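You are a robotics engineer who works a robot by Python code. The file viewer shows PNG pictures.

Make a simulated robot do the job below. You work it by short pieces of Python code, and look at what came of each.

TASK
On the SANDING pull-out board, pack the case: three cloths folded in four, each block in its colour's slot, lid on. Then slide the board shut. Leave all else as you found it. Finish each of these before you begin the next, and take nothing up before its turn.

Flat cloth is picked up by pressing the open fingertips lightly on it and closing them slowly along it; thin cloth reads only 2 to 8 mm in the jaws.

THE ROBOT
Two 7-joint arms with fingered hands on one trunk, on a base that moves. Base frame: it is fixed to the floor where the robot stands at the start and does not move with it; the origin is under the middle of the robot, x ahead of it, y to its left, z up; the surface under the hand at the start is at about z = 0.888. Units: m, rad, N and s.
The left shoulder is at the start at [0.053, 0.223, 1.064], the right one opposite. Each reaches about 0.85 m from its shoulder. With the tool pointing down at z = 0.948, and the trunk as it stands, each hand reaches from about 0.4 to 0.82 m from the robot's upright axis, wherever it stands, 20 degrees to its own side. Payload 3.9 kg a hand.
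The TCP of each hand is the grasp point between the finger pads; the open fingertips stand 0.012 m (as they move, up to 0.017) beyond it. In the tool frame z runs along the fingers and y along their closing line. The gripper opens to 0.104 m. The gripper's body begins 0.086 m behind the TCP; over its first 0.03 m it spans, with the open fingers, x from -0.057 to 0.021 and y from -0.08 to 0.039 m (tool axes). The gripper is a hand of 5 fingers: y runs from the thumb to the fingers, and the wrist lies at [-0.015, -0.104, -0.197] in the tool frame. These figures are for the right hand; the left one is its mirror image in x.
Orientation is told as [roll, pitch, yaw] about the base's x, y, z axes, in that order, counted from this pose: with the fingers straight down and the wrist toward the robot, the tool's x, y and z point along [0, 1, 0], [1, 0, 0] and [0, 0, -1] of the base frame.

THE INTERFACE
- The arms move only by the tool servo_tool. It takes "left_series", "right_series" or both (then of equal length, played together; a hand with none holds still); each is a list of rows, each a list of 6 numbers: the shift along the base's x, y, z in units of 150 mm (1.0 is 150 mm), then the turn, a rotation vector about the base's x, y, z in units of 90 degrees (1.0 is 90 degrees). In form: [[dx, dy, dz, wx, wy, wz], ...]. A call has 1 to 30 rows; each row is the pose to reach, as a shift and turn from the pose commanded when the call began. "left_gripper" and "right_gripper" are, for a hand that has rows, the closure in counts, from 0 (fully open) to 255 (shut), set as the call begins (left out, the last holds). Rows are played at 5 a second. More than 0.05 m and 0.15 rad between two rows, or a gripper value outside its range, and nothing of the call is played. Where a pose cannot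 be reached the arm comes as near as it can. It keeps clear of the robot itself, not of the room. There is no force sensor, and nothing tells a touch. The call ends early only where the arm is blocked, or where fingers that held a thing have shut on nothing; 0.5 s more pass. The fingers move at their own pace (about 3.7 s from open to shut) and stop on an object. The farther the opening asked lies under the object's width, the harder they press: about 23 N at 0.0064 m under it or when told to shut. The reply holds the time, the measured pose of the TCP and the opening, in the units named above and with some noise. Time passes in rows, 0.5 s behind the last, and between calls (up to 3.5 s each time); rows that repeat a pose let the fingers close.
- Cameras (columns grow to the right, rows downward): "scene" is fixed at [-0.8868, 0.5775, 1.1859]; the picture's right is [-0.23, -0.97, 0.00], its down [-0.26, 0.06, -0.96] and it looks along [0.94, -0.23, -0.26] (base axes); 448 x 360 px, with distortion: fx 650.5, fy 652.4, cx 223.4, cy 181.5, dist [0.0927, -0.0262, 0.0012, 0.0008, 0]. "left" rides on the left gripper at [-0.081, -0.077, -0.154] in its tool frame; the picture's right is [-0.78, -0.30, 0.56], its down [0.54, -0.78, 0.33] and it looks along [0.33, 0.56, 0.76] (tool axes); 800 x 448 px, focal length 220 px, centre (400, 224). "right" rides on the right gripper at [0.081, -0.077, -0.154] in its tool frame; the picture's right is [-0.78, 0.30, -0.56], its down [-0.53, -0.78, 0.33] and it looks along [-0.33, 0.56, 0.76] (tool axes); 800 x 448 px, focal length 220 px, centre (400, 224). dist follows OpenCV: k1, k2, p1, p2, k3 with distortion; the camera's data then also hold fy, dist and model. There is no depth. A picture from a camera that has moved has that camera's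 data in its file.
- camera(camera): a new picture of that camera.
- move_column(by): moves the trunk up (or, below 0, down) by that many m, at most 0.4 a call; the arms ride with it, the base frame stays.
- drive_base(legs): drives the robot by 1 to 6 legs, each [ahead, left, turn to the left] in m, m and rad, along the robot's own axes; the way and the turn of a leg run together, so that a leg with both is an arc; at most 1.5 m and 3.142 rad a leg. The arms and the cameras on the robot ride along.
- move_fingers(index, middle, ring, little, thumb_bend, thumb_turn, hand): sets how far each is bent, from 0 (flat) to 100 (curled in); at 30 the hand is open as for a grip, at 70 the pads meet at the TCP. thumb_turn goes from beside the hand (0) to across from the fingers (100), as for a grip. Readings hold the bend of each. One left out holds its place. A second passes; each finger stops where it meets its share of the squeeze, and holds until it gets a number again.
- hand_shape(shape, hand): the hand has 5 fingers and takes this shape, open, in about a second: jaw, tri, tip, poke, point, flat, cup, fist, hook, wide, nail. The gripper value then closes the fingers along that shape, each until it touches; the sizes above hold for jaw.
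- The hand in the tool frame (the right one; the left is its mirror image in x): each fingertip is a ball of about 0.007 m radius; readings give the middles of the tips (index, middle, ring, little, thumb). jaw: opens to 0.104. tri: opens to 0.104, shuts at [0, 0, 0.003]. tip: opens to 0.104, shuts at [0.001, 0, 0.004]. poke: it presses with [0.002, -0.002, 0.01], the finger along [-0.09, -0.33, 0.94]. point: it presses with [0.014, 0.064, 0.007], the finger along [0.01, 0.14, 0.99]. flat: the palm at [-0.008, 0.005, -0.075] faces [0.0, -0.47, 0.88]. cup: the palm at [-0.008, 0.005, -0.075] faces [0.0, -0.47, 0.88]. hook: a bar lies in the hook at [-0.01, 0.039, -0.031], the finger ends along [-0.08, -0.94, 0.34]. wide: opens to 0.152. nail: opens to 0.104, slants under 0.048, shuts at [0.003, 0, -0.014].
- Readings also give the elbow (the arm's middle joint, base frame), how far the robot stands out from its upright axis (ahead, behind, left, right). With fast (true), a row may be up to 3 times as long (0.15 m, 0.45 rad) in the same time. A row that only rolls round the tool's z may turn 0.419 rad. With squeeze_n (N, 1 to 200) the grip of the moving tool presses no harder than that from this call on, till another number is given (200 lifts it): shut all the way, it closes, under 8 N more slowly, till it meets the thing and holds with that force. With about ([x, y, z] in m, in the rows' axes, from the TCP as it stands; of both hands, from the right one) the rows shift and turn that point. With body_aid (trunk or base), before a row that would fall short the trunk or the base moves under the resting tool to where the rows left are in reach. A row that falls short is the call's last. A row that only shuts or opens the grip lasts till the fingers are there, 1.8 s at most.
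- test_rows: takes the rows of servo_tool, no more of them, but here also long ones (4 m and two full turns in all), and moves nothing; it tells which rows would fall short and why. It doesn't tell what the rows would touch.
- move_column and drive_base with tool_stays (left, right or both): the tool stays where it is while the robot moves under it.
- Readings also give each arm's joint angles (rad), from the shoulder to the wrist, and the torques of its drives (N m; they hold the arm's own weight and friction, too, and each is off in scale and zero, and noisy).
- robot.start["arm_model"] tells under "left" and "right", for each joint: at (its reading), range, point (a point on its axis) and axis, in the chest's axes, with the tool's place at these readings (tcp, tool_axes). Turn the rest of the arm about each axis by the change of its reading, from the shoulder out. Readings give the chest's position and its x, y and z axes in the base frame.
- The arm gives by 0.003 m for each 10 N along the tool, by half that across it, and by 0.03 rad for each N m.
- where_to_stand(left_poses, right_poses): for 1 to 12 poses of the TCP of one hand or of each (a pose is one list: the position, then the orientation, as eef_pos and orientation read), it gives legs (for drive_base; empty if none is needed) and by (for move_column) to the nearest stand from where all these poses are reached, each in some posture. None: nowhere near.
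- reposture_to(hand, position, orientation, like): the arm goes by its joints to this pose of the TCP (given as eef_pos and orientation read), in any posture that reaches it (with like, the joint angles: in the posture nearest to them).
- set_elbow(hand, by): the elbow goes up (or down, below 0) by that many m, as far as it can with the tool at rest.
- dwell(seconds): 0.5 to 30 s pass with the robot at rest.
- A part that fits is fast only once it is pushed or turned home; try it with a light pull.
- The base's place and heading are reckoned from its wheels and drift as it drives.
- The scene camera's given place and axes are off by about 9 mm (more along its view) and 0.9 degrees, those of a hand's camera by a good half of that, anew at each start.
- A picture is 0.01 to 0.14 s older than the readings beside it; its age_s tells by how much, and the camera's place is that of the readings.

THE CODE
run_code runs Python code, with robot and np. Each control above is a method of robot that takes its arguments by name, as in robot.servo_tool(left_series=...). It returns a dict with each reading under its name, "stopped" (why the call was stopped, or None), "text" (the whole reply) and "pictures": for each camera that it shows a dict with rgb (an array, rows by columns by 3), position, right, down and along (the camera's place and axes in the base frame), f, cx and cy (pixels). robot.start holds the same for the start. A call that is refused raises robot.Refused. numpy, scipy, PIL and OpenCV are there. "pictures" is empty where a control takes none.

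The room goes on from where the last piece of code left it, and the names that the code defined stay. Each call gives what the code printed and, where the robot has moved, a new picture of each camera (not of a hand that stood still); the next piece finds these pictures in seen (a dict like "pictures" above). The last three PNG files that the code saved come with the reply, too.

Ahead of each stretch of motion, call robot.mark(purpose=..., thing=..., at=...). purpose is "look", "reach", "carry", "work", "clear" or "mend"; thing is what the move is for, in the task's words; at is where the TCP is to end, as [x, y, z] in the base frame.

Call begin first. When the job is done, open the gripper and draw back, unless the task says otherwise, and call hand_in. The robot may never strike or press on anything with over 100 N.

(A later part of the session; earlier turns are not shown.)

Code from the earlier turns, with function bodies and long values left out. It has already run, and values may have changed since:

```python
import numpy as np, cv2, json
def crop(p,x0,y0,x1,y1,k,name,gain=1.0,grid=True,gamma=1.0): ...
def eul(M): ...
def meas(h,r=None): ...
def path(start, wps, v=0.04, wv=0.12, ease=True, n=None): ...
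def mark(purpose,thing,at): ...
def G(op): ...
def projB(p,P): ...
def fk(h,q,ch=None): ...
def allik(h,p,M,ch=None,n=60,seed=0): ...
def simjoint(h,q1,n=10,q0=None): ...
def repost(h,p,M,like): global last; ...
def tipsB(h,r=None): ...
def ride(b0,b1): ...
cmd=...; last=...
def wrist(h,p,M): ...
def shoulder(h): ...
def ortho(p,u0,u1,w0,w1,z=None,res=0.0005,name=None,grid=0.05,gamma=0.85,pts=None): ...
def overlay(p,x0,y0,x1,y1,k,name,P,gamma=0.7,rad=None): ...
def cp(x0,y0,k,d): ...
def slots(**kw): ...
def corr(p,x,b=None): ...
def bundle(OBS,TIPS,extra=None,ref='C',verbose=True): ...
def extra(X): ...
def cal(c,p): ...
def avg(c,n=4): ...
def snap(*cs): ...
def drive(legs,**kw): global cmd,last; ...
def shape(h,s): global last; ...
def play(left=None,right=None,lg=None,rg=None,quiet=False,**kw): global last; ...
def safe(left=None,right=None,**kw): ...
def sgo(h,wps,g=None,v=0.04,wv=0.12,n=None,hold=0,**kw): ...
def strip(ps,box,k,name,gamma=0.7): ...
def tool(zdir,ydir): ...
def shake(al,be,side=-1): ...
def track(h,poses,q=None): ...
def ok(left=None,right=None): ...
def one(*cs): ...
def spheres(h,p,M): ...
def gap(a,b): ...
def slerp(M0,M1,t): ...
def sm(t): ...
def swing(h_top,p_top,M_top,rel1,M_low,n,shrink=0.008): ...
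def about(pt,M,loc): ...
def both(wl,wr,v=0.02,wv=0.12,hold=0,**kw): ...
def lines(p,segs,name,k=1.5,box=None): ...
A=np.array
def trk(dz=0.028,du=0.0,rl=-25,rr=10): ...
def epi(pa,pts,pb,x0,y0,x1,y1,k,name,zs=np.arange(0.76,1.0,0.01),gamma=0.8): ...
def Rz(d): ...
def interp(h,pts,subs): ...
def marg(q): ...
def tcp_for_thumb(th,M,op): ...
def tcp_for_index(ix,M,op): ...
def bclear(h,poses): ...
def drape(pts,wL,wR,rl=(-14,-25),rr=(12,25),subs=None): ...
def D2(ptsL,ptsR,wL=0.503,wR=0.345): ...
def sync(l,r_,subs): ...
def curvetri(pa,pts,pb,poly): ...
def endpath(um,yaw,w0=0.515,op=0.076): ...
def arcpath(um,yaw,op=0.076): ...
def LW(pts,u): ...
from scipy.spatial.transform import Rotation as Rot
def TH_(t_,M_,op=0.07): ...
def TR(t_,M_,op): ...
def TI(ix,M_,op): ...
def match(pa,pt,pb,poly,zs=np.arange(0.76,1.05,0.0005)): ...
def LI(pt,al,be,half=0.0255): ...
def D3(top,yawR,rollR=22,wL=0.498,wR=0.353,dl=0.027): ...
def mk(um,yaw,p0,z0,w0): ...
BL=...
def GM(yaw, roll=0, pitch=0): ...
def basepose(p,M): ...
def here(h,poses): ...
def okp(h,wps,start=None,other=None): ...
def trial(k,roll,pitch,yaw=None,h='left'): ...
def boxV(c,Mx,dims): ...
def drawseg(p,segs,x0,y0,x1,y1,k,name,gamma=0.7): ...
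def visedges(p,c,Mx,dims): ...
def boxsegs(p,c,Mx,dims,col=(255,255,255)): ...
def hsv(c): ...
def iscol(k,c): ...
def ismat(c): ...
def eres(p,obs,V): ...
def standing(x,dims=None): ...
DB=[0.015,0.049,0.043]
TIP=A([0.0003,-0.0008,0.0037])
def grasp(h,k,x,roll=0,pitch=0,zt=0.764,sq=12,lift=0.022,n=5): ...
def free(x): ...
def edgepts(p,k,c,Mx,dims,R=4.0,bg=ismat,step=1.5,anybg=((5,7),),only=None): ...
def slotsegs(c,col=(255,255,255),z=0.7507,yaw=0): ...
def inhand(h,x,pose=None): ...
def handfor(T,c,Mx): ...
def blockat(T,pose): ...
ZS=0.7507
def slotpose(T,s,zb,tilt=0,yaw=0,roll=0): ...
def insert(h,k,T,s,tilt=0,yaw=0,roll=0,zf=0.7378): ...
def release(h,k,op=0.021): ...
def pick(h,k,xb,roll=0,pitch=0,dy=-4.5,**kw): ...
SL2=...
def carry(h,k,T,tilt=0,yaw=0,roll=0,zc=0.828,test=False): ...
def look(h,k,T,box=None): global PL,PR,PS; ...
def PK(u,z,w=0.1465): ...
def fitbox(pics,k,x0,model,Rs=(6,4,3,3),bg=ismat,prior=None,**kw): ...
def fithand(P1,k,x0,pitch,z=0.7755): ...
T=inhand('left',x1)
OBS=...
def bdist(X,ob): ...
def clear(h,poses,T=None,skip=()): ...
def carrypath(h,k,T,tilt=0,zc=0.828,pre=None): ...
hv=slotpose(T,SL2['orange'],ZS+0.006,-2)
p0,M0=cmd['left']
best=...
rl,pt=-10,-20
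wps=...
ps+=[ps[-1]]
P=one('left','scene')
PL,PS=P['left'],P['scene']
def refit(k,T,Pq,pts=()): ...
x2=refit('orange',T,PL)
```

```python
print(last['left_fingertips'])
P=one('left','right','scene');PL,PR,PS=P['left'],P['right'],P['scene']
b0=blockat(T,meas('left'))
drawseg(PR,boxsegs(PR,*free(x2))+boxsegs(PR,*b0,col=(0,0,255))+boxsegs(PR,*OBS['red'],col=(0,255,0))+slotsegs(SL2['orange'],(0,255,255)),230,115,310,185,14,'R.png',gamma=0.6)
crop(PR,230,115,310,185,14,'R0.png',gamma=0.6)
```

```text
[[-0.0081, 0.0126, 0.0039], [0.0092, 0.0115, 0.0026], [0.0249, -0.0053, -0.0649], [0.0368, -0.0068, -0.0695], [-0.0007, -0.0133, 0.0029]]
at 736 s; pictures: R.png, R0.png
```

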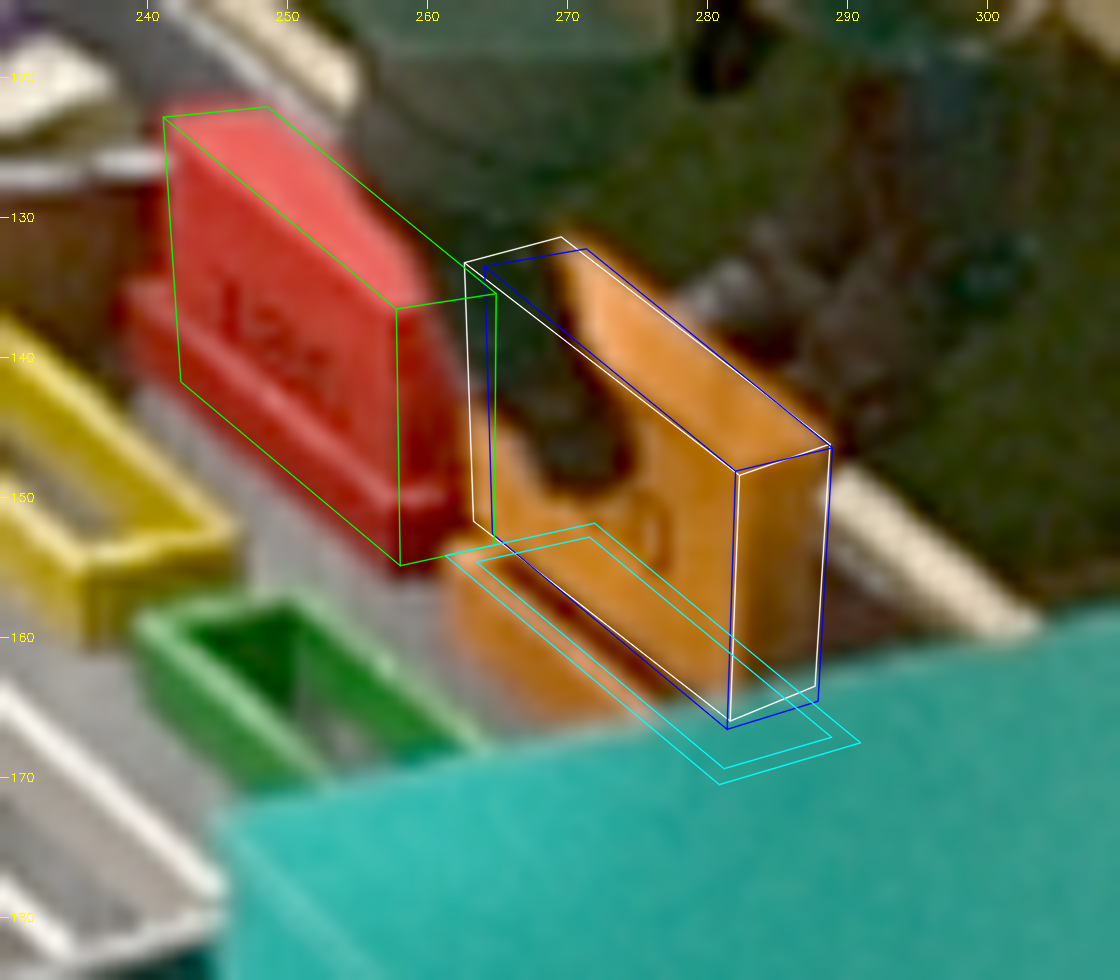

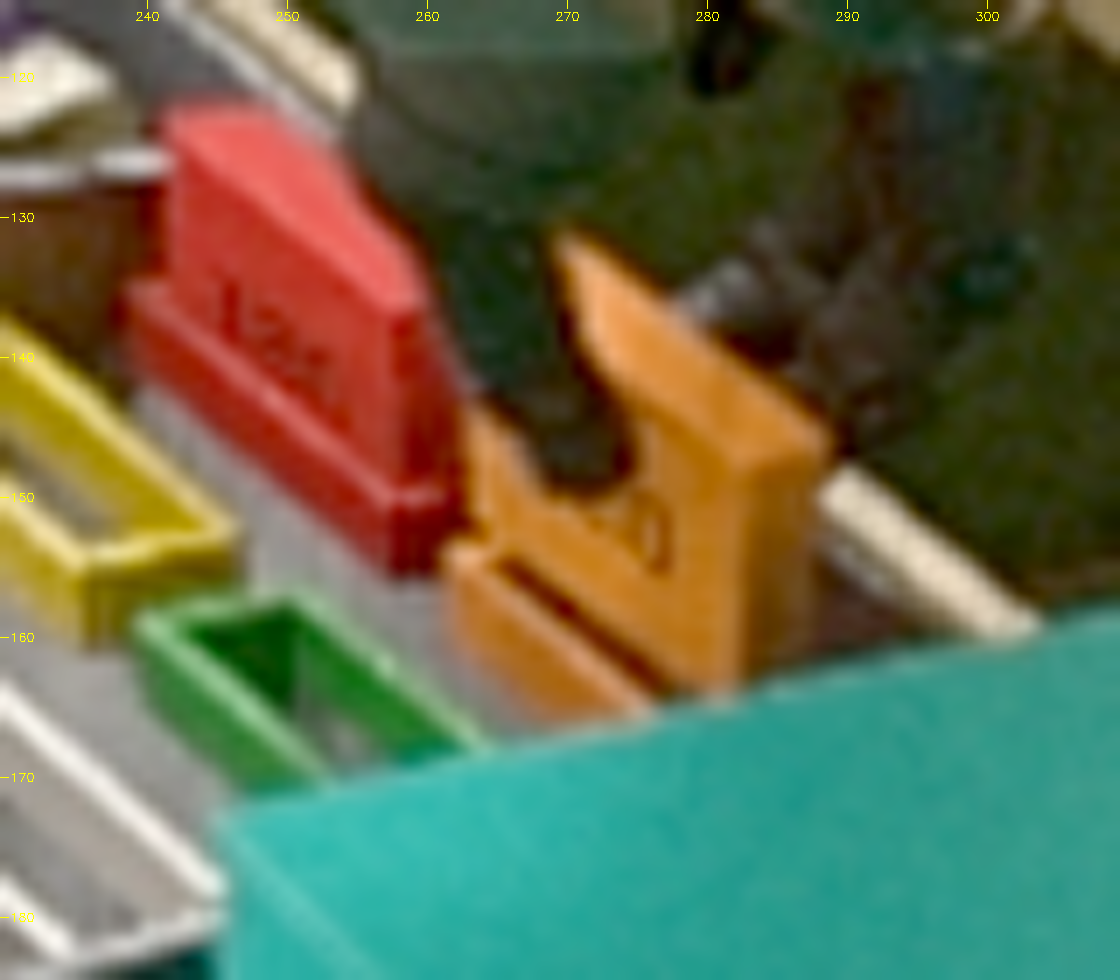

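```python
x2b=x2.copy();x2b[3:]=[1.9,-3.3,3.7]
T=inhand('left',x2b)
err=meas('left')[0]-cmd['left'][0];err[2]=0
p_,M_=slotpose(T,SL2['orange'],ZS+0.002,-1.5)
mark('carry','orange block',p_)
r=safe(left=interp('left',[(p_-0.7*err,M_)],[3]))
look('left','orange',T)
drawseg(PL,boxsegs(PL,*blockat(T,meas('left')))+slotsegs(SL2['orange'],(0,255,255)),390,235,470,315,12,'L.png',gamma=0.6)
crop(PL,390,235,470,315,12,'L0.png',gamma=0.6)
```

```text
t 737.3 stopped: None
  left [0.2442 0.1951 0.7889] [ 9.9 -3.6 -8.8] open 0.0135 err [-0.4 -0.   0.1] elbow [-0.122  0.355  1.06 ] 
     q [1.726, 0.019, -2.033, 0.71, 1.295, -0.789, 0.78] tq [31.13, -0.18, 5.22, -3.17, -0.4, 0.35, 0.06]
at 737 s; pictures: scene, left, S.png, L.png, L0.png
```

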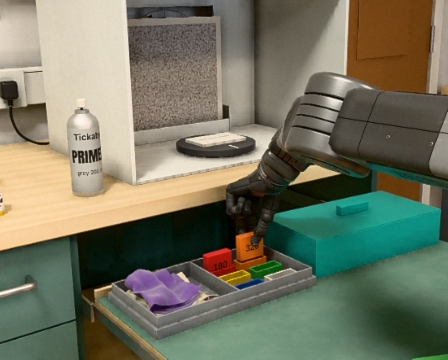

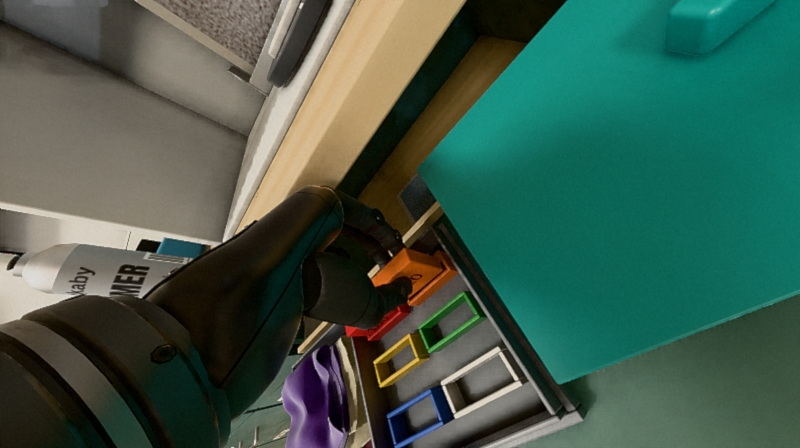

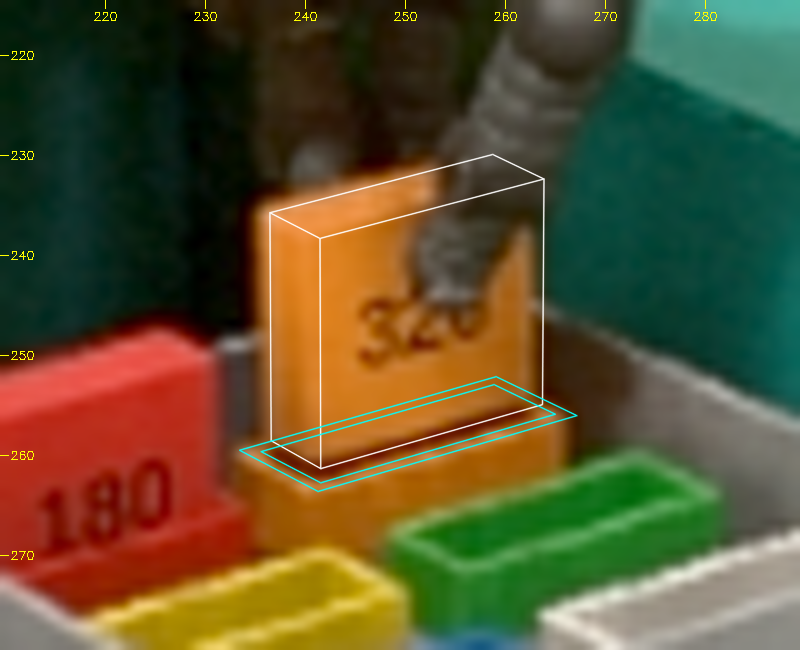

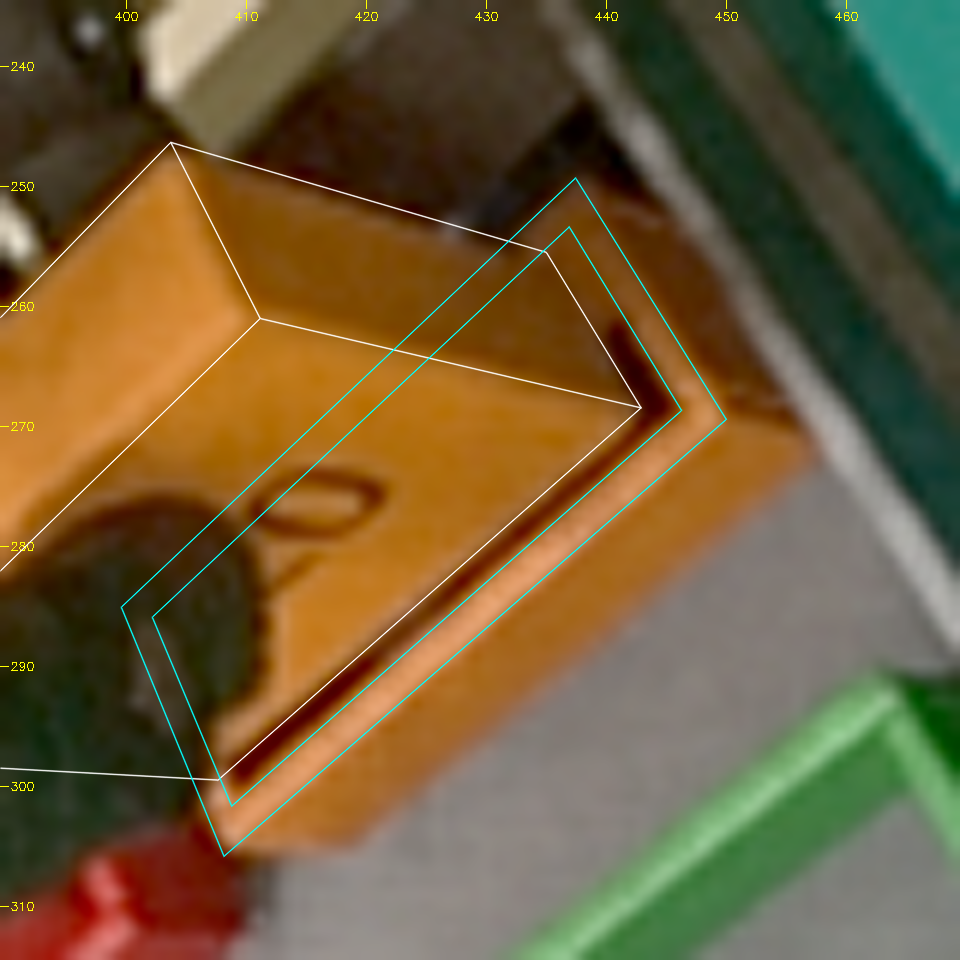

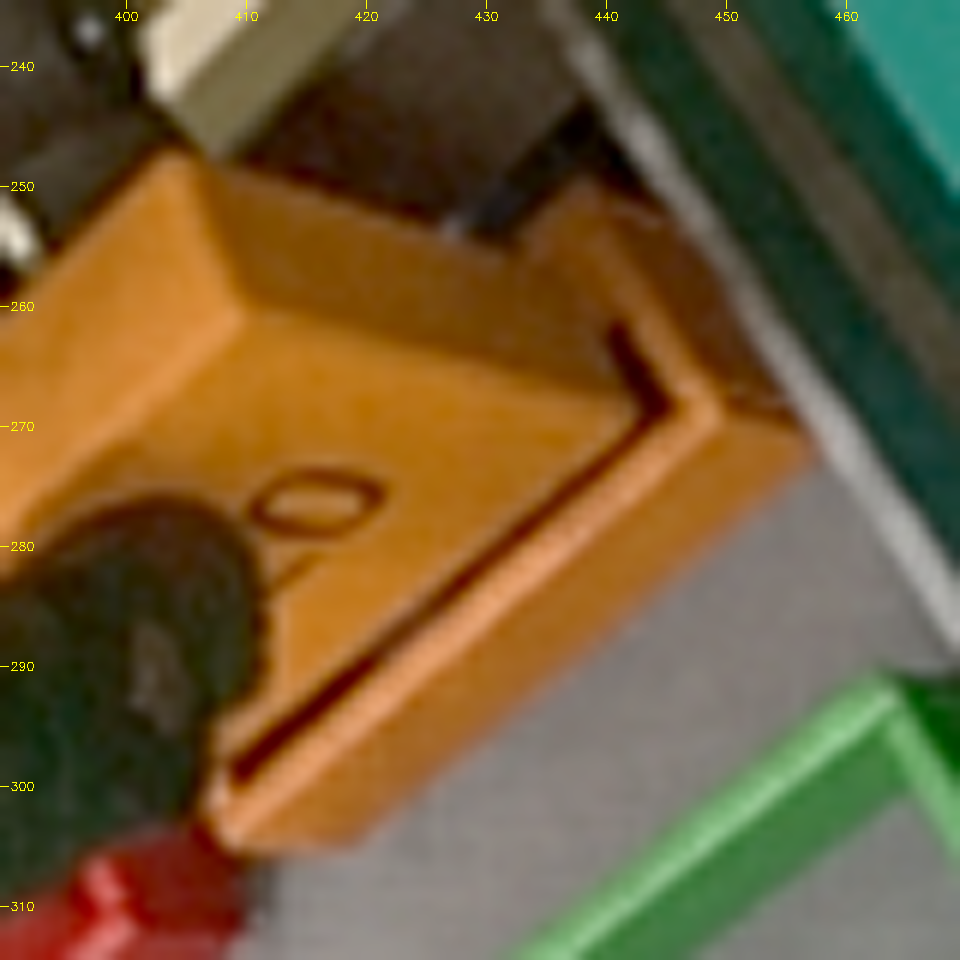

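```python
def insert2(h,k,T,s,tilt=0,zf=0.7378,first=False):
    err=meas(h)[0]-cmd[h][0];err[2]=0;err*=0.7
    pts=[slotpose(T,s,ZS+0.002,tilt),slotpose(T,s,ZS-0.004,tilt),slotpose(T,s,zf,tilt*0.5)];n=[1,2,2]
    if not first: pts,n=pts[1:],n[1:]
    pts=[(p-err,M) for p,M in pts]
    mark('carry',k+' block',pts[-1][0])
    return safe(**{h:interp(h,pts,n)})
r=insert2('left','orange',T,[0.2474,0.1986],tilt=-1.5)
look('left','orange',T);print(r['left_fingertips'])
```

```text
t 739.0 stopped: None
  left [0.2448 0.1943 0.7738] [ 9.7 -2.9 -8.7] open 0.0138 err [-0.4 -0.3 -0.2] elbow [-0.123  0.348  1.048] 
     q [1.688, -0.002, -2.023, 0.653, 1.304, -0.778, 0.745] tq [32.03, -0.18, 4.88, -2.82, -0.43, 0.22, 0.05]
[[-0.0088, 0.012, 0.003], [0.0092, 0.0115, 0.0026], [0.0249, -0.0053, -0.0649], [0.0368, -0.0068, -0.0695], [0.0005, -0.0134, 0.0018]]
at 739 s; pictures: scene, left, L.png, S.png
```

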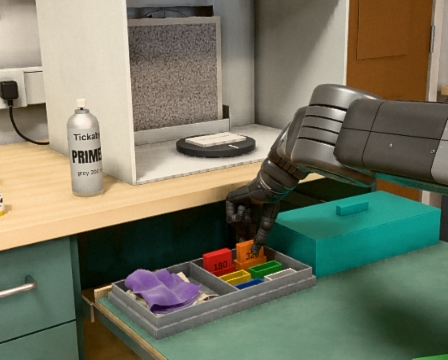

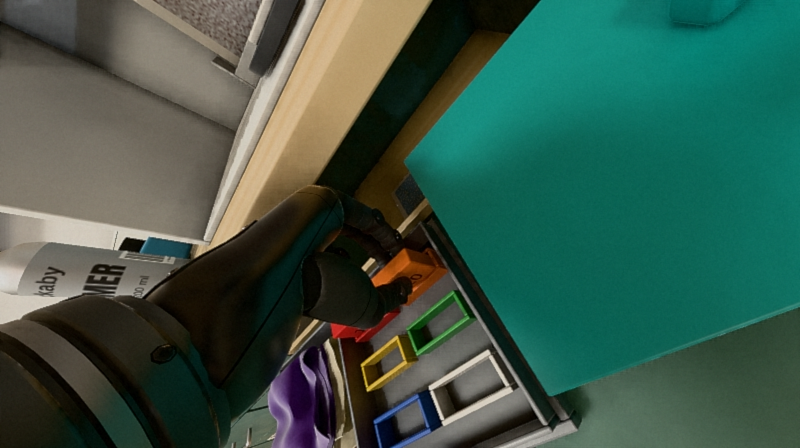

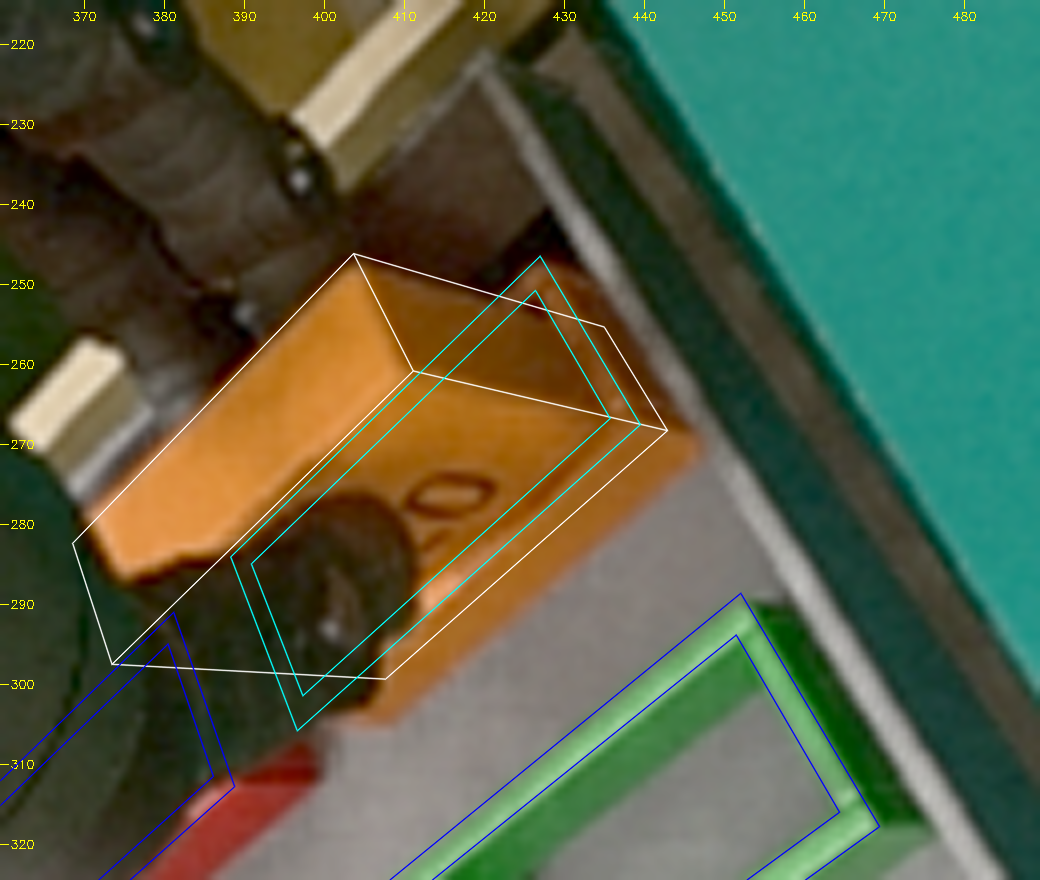

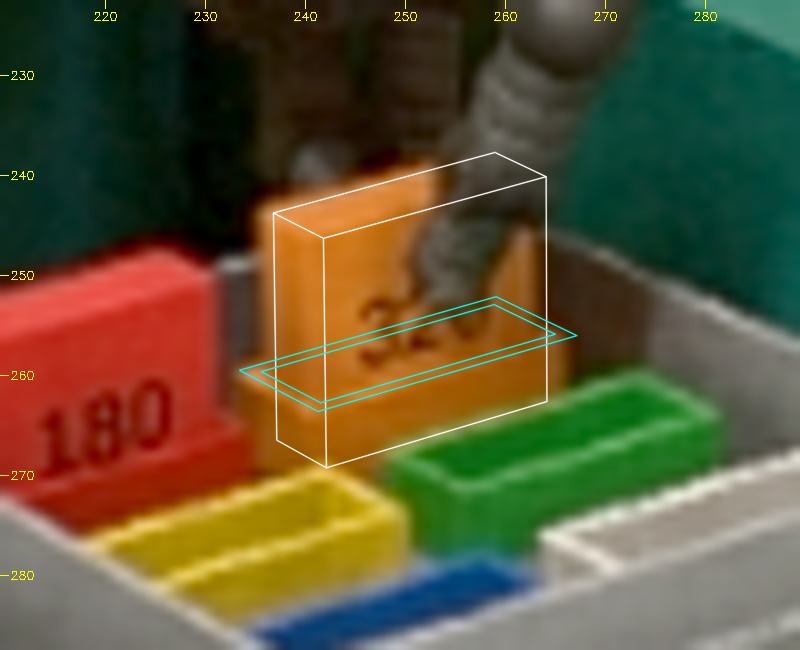

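```python
OBS['orange']=(A([*SL2['orange'],0.7585]),np.eye(3),A(DB))
release('left','orange')
def goto_block(k,yaw,roll,pitch,via=None):
    M=GM(yaw-4.5,roll,pitch);c=BL[k][0];p0,M0=cmd['left']
    wps=via or [(A([p0[0]-0.04,p0[1]+0.01,0.828]),slerp(M0,M,0.08))]
    d=A([*c,0])-wps[-1][0]*[1,1,0];d/=np.linalg.norm(d)
    wps+=[(A([*c,0.828])-0.035*d,M),(A([*c,0.802]),M)]
    ps=path(cmd['left'],wps,0.04,0.14);ps+=[ps[-1]]
    print(len(ps),clear('left',ps[2:-3]))
    mark('reach',k+' block',[*c,0.768])
    r=safe(left=ps,lg=G(0.04))
    global PL,PS
    P=one('left','scene');PL,PS=P['left'],P['scene']
    x,n,e,O=fitbox([PL],k,[*c,yaw],standing);print(x,n,e,sorted(set((a,b) for a,b,q in O[0])))
    drawseg(PL,boxsegs(PL,*standing(x)),360,220,490,330,8,'L.png',gamma=0.6)
    crop(PS,185,225,325,300,7,'S.png',gamma=0.7)
    return x
xy=goto_block('yellow',64.4,0,-3)
```

```text
14 {}
t 744.6 stopped: None
  left [-0.1726  0.3217  0.8023] [ 0.  -3.  59.8] open 0.041 err [-0.6  0.3  0.3] elbow [-0.152  0.504  1.088] 
     q [1.822, 0.489, -1.979, 2.436, 1.258, -1.963, 3.007] tq [17.82, -0.19, 5.44, 1.06, -0.11, -0.49, -0.07]
[-0.1727  0.3235 65.2276] 61 0.1 [(0, 2), (3, 7), (4, 5), (5, 7)]
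at 745 s; pictures: scene, left, L.png, S.png
```

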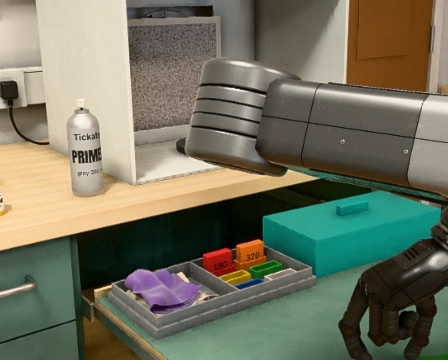

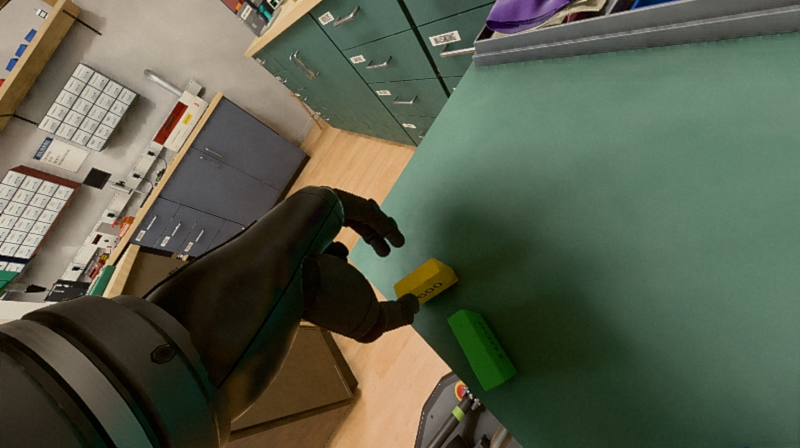

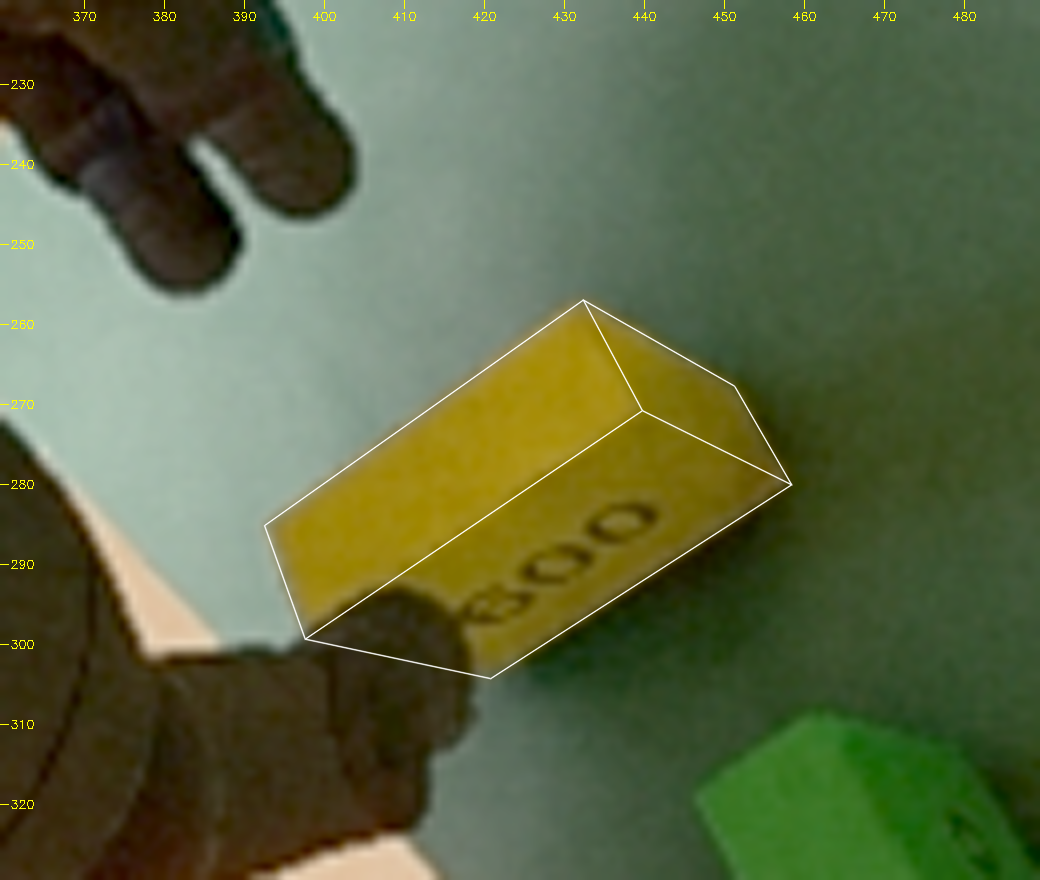

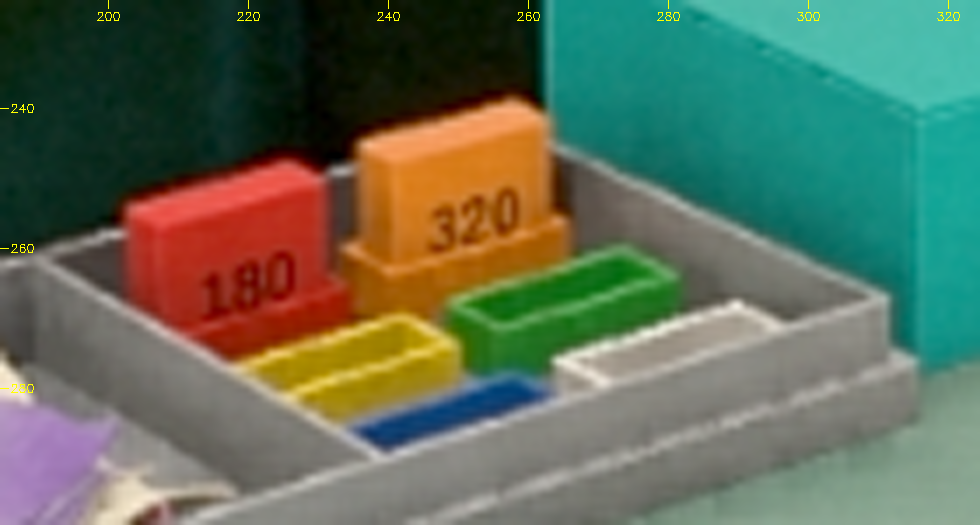

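```python
import inspect
P=one('left','scene');PL=P['left']
x,n,e,O=fitbox([PL],'yellow',xy,standing);print(x,n,e)
drawseg(PL,boxsegs(PL,*standing(x)),330,190,520,350,5,'L.png',gamma=0.6)
crop(P['scene'],0,0,448,360,2,'S.png',gamma=0.7)
M=GM(xy[2]-4.5,0,-3);p=A([xy[0],xy[1],0.764])-M@TIP
print(p,ok(left=interp('left',[(p+A([0,0,0.018]),M),(p,M),(p+A([0,0,0.022]),M)],[2,3,3])))
```

```text
[-0.1727  0.3235 65.2797] 66 0.11
[-0.1721  0.3239  0.7677] OK
at 745 s; pictures: scene, L.png, S.png
```

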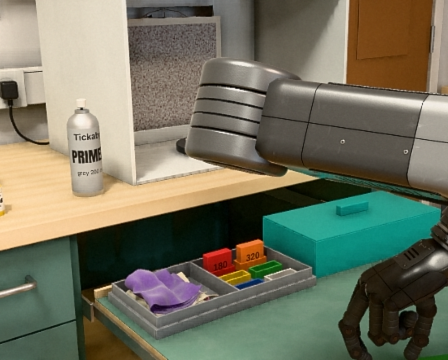

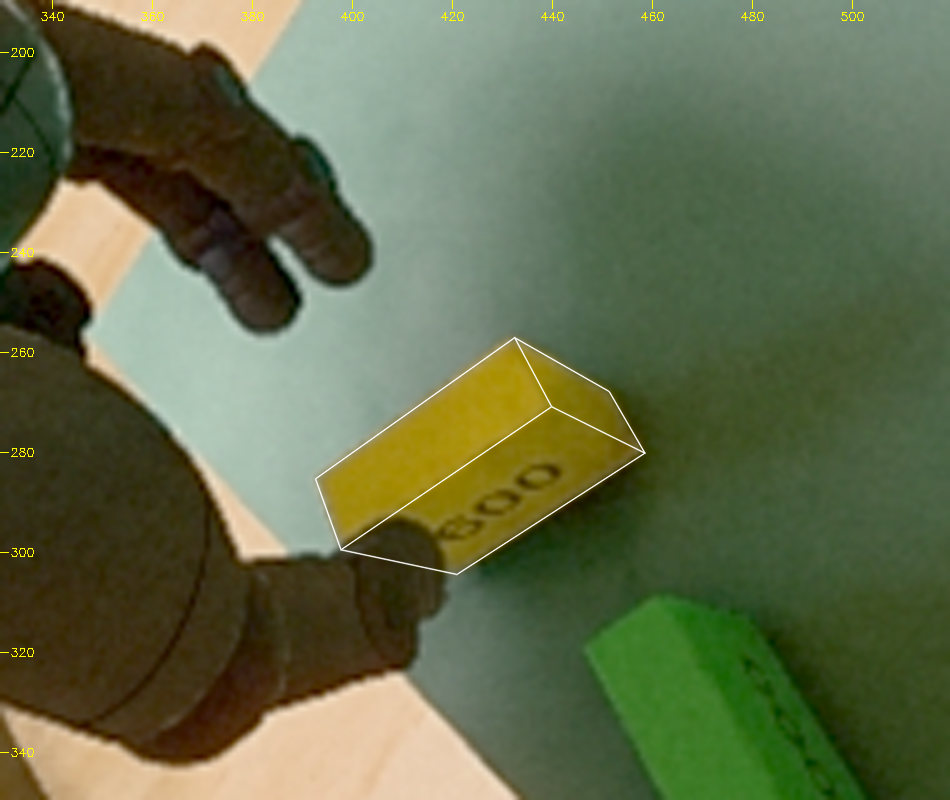

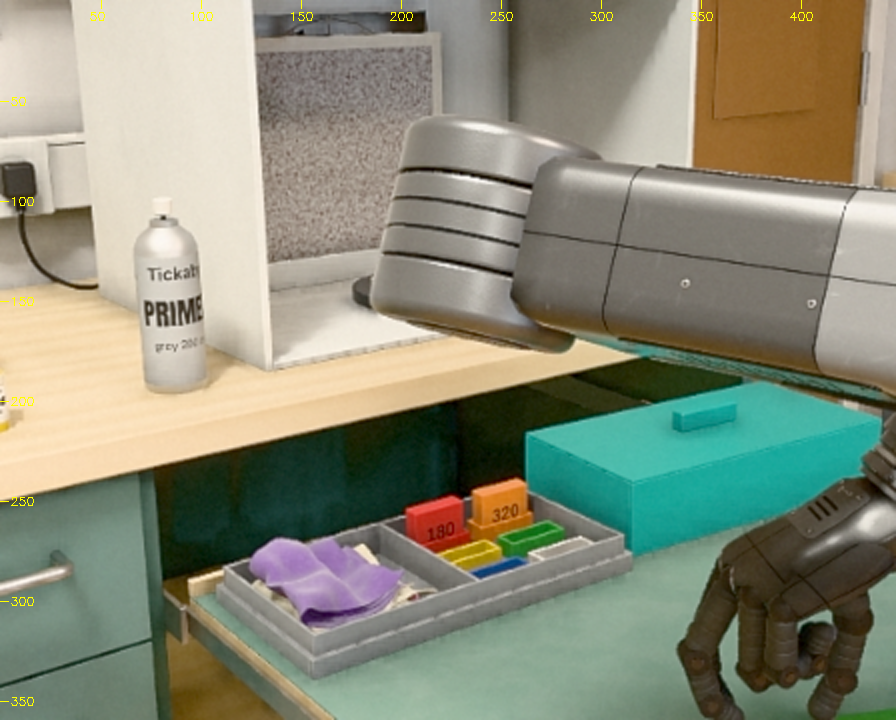

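```python
x1,P1=pick('left','yellow',xy,0,-3)
x1=fithand(P1,'yellow',x1,-3)
T=inhand('left',x1);print(T[0],eul(T[1]) if 0 else '')
OBS.pop('yellow')
```

```text
t 749.1 stopped: None
  left [-0.173   0.3243  0.7903] [ 0.2 -3.1 60.6] open 0.0076 err [-0.9  0.5  0.6] elbow [-0.153  0.507  1.074] 
     q [1.77, 0.497, -1.986, 2.421, 1.215, -1.976, 3.009] tq [19.04, -0.92, 5.96, 1.71, 0.01, -0.61, 0.01]
[[-0.0087, 0.0091, 0.0042], [0.0087, 0.0092, 0.0038], [0.0247, -0.0048, -0.0648], [0.0371, -0.005, -0.0712], [-0.0004, -0.0152, 0.0024]]
lifted [-0.1728  0.3254  0.7754 -1.7752 -2.9609 59.4942] 74 0.27 [(0, 2), (0, 4), (4, 5), (5, 7)]
lifted [-0.1728  0.3254  0.7754 -1.7754 -2.9607 59.4943] 74 0.27 [(0, 2), (0, 4), (4, 5), (5, 7)]
[0.0003 0.0002 0.0149]
at 749 s; pictures: scene, left, L.png
```

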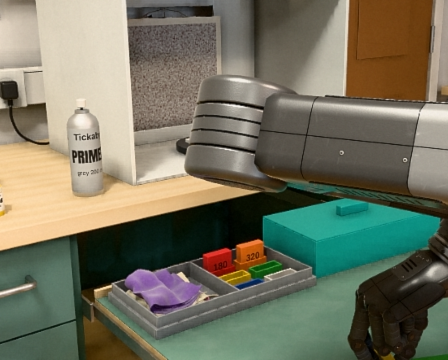

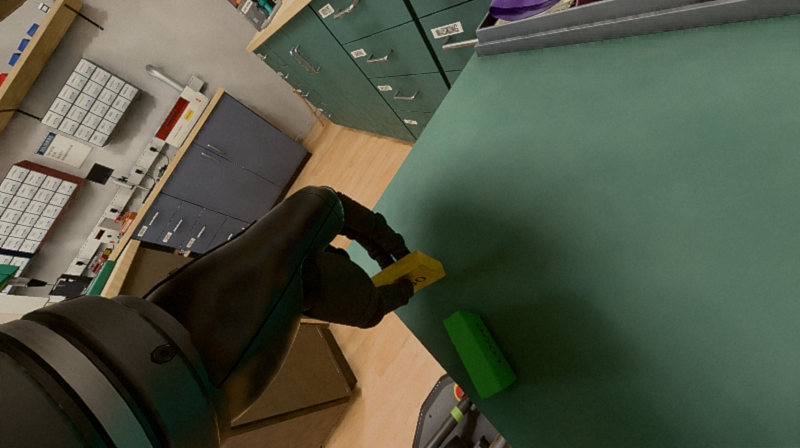

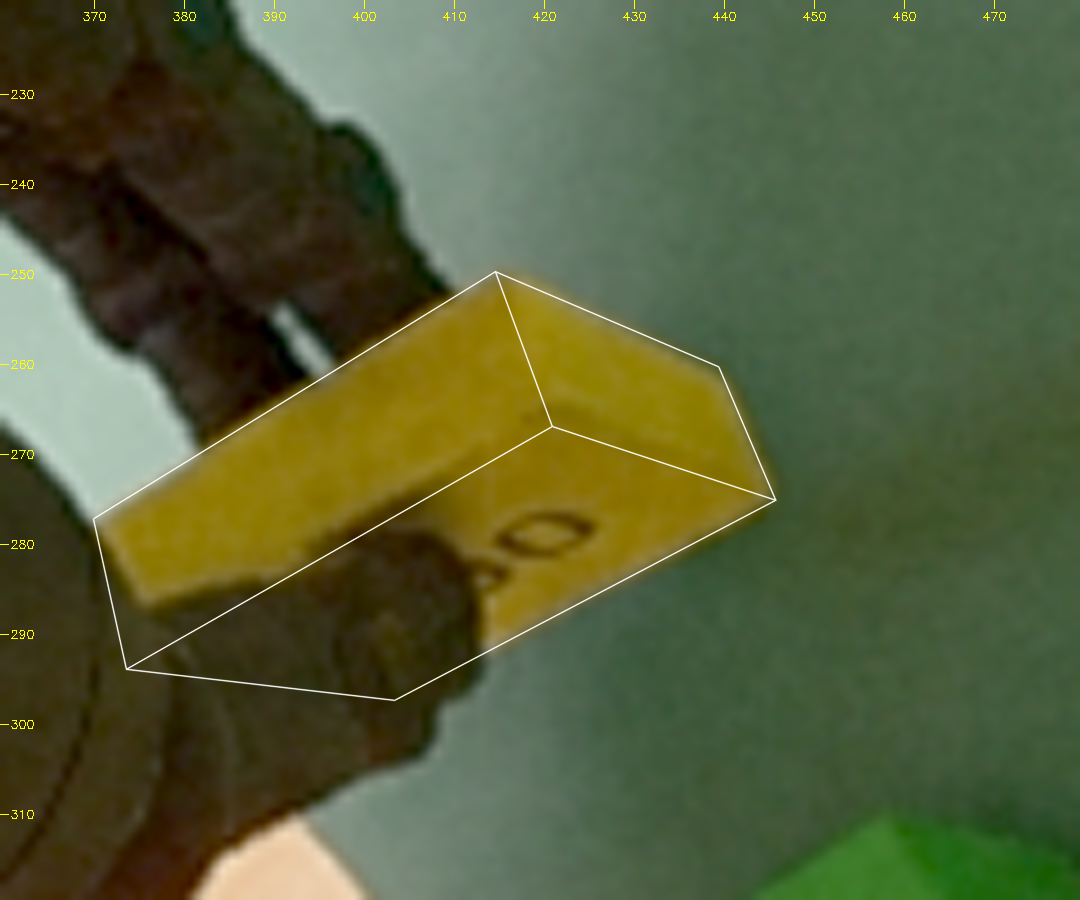

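```python
ps=carrypath('left','yellow',T,0)
print(len(ps),clear('left',ps,T),ok(left=ps))
hv=ps[-1];print(hv[0],eul(hv[1]))
fin=slotpose(T,SL2['yellow'],0.7378,0);print(fin[0],clear('left',[hv,fin],T))
```

```text
14 {'case': -0.006, 'red': 0.027} OK
[0.203  0.2672 0.7931] [ 2.0623 -0.1685  1.1183]
[0.203  0.2672 0.7742] {'case': -0.015, 'red': 0.016}
at 749 s; pictures: scene
```

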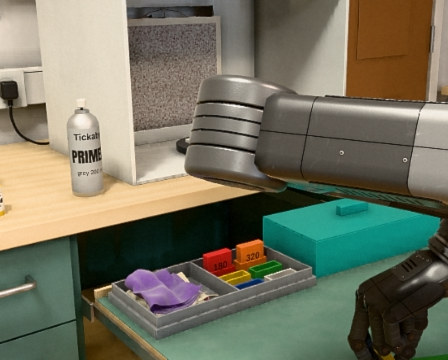

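```python
mark('carry','yellow block',hv[0])
r=safe(left=ps)
look('left','yellow',T)
x2=refit('yellow',T,PL)
```

```text
t 752.3 stopped: None
  left [0.2023 0.2678 0.7935] [ 2.4 -0.1  1. ] open 0.0076 err [-0.6  0.6  0.4] elbow [-0.133  0.451  1.085] 
     q [1.806, 0.316, -2.014, 1.105, 1.23, -0.855, 1.052] tq [29.03, -0.2, 6.93, -2.21, -0.48, 0.31, 0.05]
[ 0.2025  0.2687  0.7786  0.343   0.0606 -0.1433] [0.2011 0.2678 0.7786 2.2485 0.8034 2.3928] 45 0.19 [((0, 2), 0), ((4, 5), 13), ((5, 7), 32)]
at 752 s; pictures: scene, left, L.png, S.png
```

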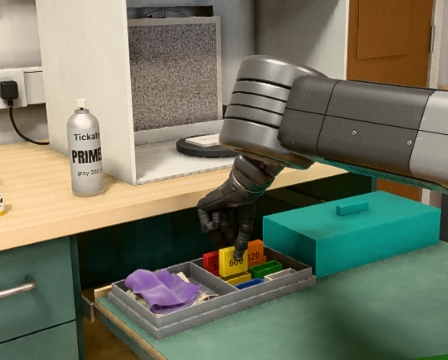

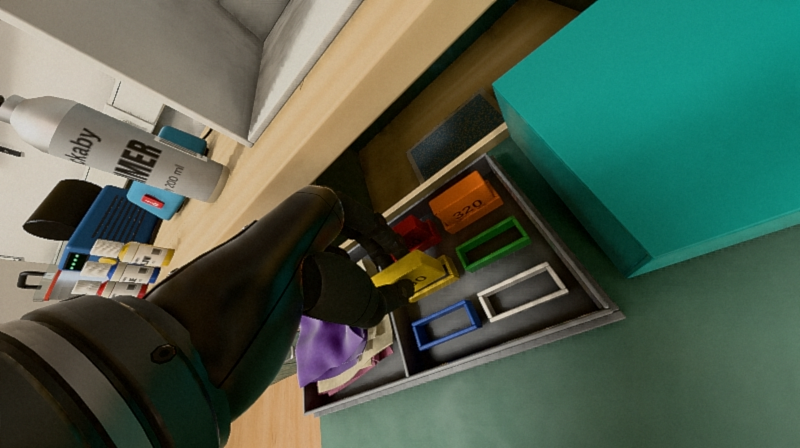

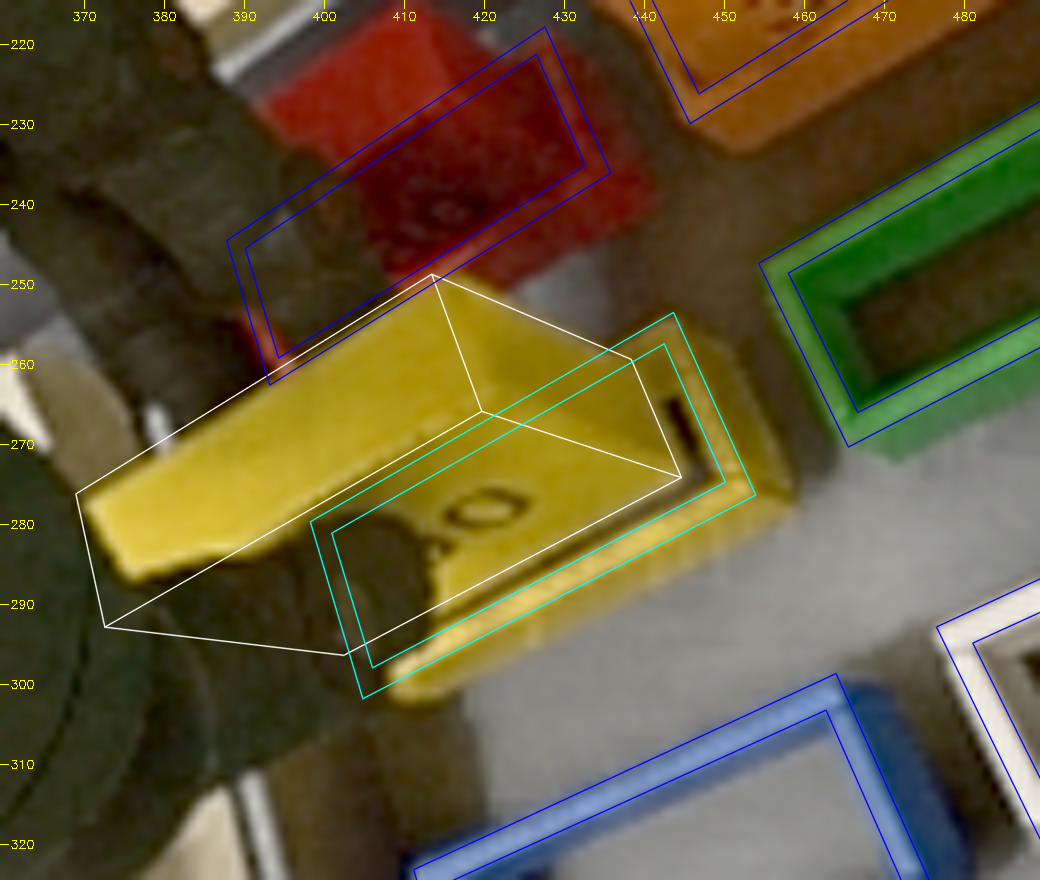

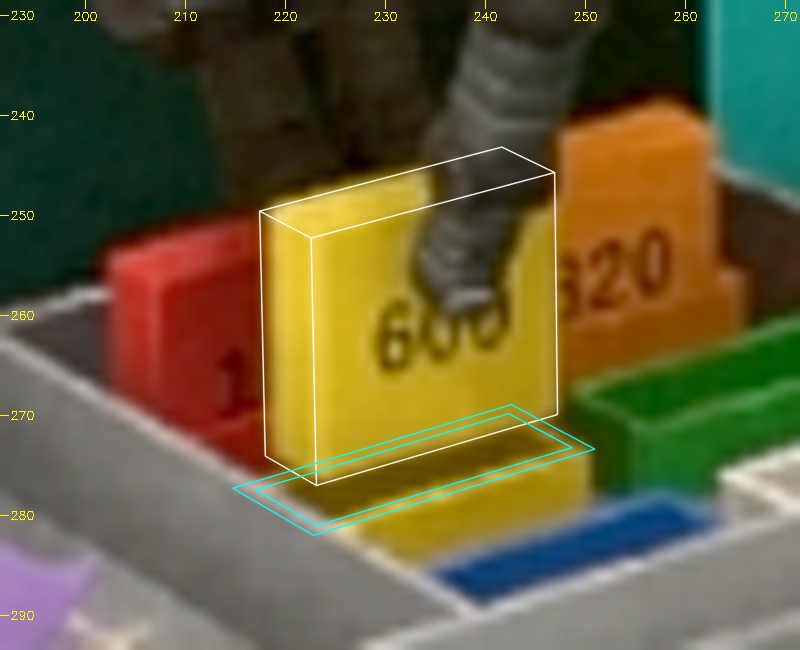

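```python
crop(PL,360,235,465,310,11,'L.png',gamma=0.8)
drawseg(PL,boxsegs(PL,*free(x2))+slotsegs(SL2['yellow'],(0,255,255)),360,235,465,310,11,'L2.png',gamma=0.8)
V=boxV(*blockat(T,meas('left')));print(np.round(projB(PL,V),1))
q=projB(PR,V);print(np.round(q,1));c=q.mean(0).astype(int)
drawseg(PR,boxsegs(PR,*blockat(T,meas('left')))+slotsegs(SL2['yellow'],(0,255,255)),c[0]-35,c[1]-30,c[0]+35,c[1]+30,12,'R.png',gamma=0.8)
```

```text
[[444.6 274.1]
 [419.7 265.9]
 [402.4 296.4]
 [372.6 292.8]
 [438.3 259.4]
 [413.4 248.7]
 [398.2 282. ]
 [368.9 276.2]]
[[234.9 150.8]
 [233.  130.1]
 [217.9 136.2]
 [214.9 114.8]
 [242.9 149.3]
 [241.7 129.1]
 [226.3 135.1]
 [223.9 114.2]]
at 752 s; pictures: L.png, L2.png, R.png
```

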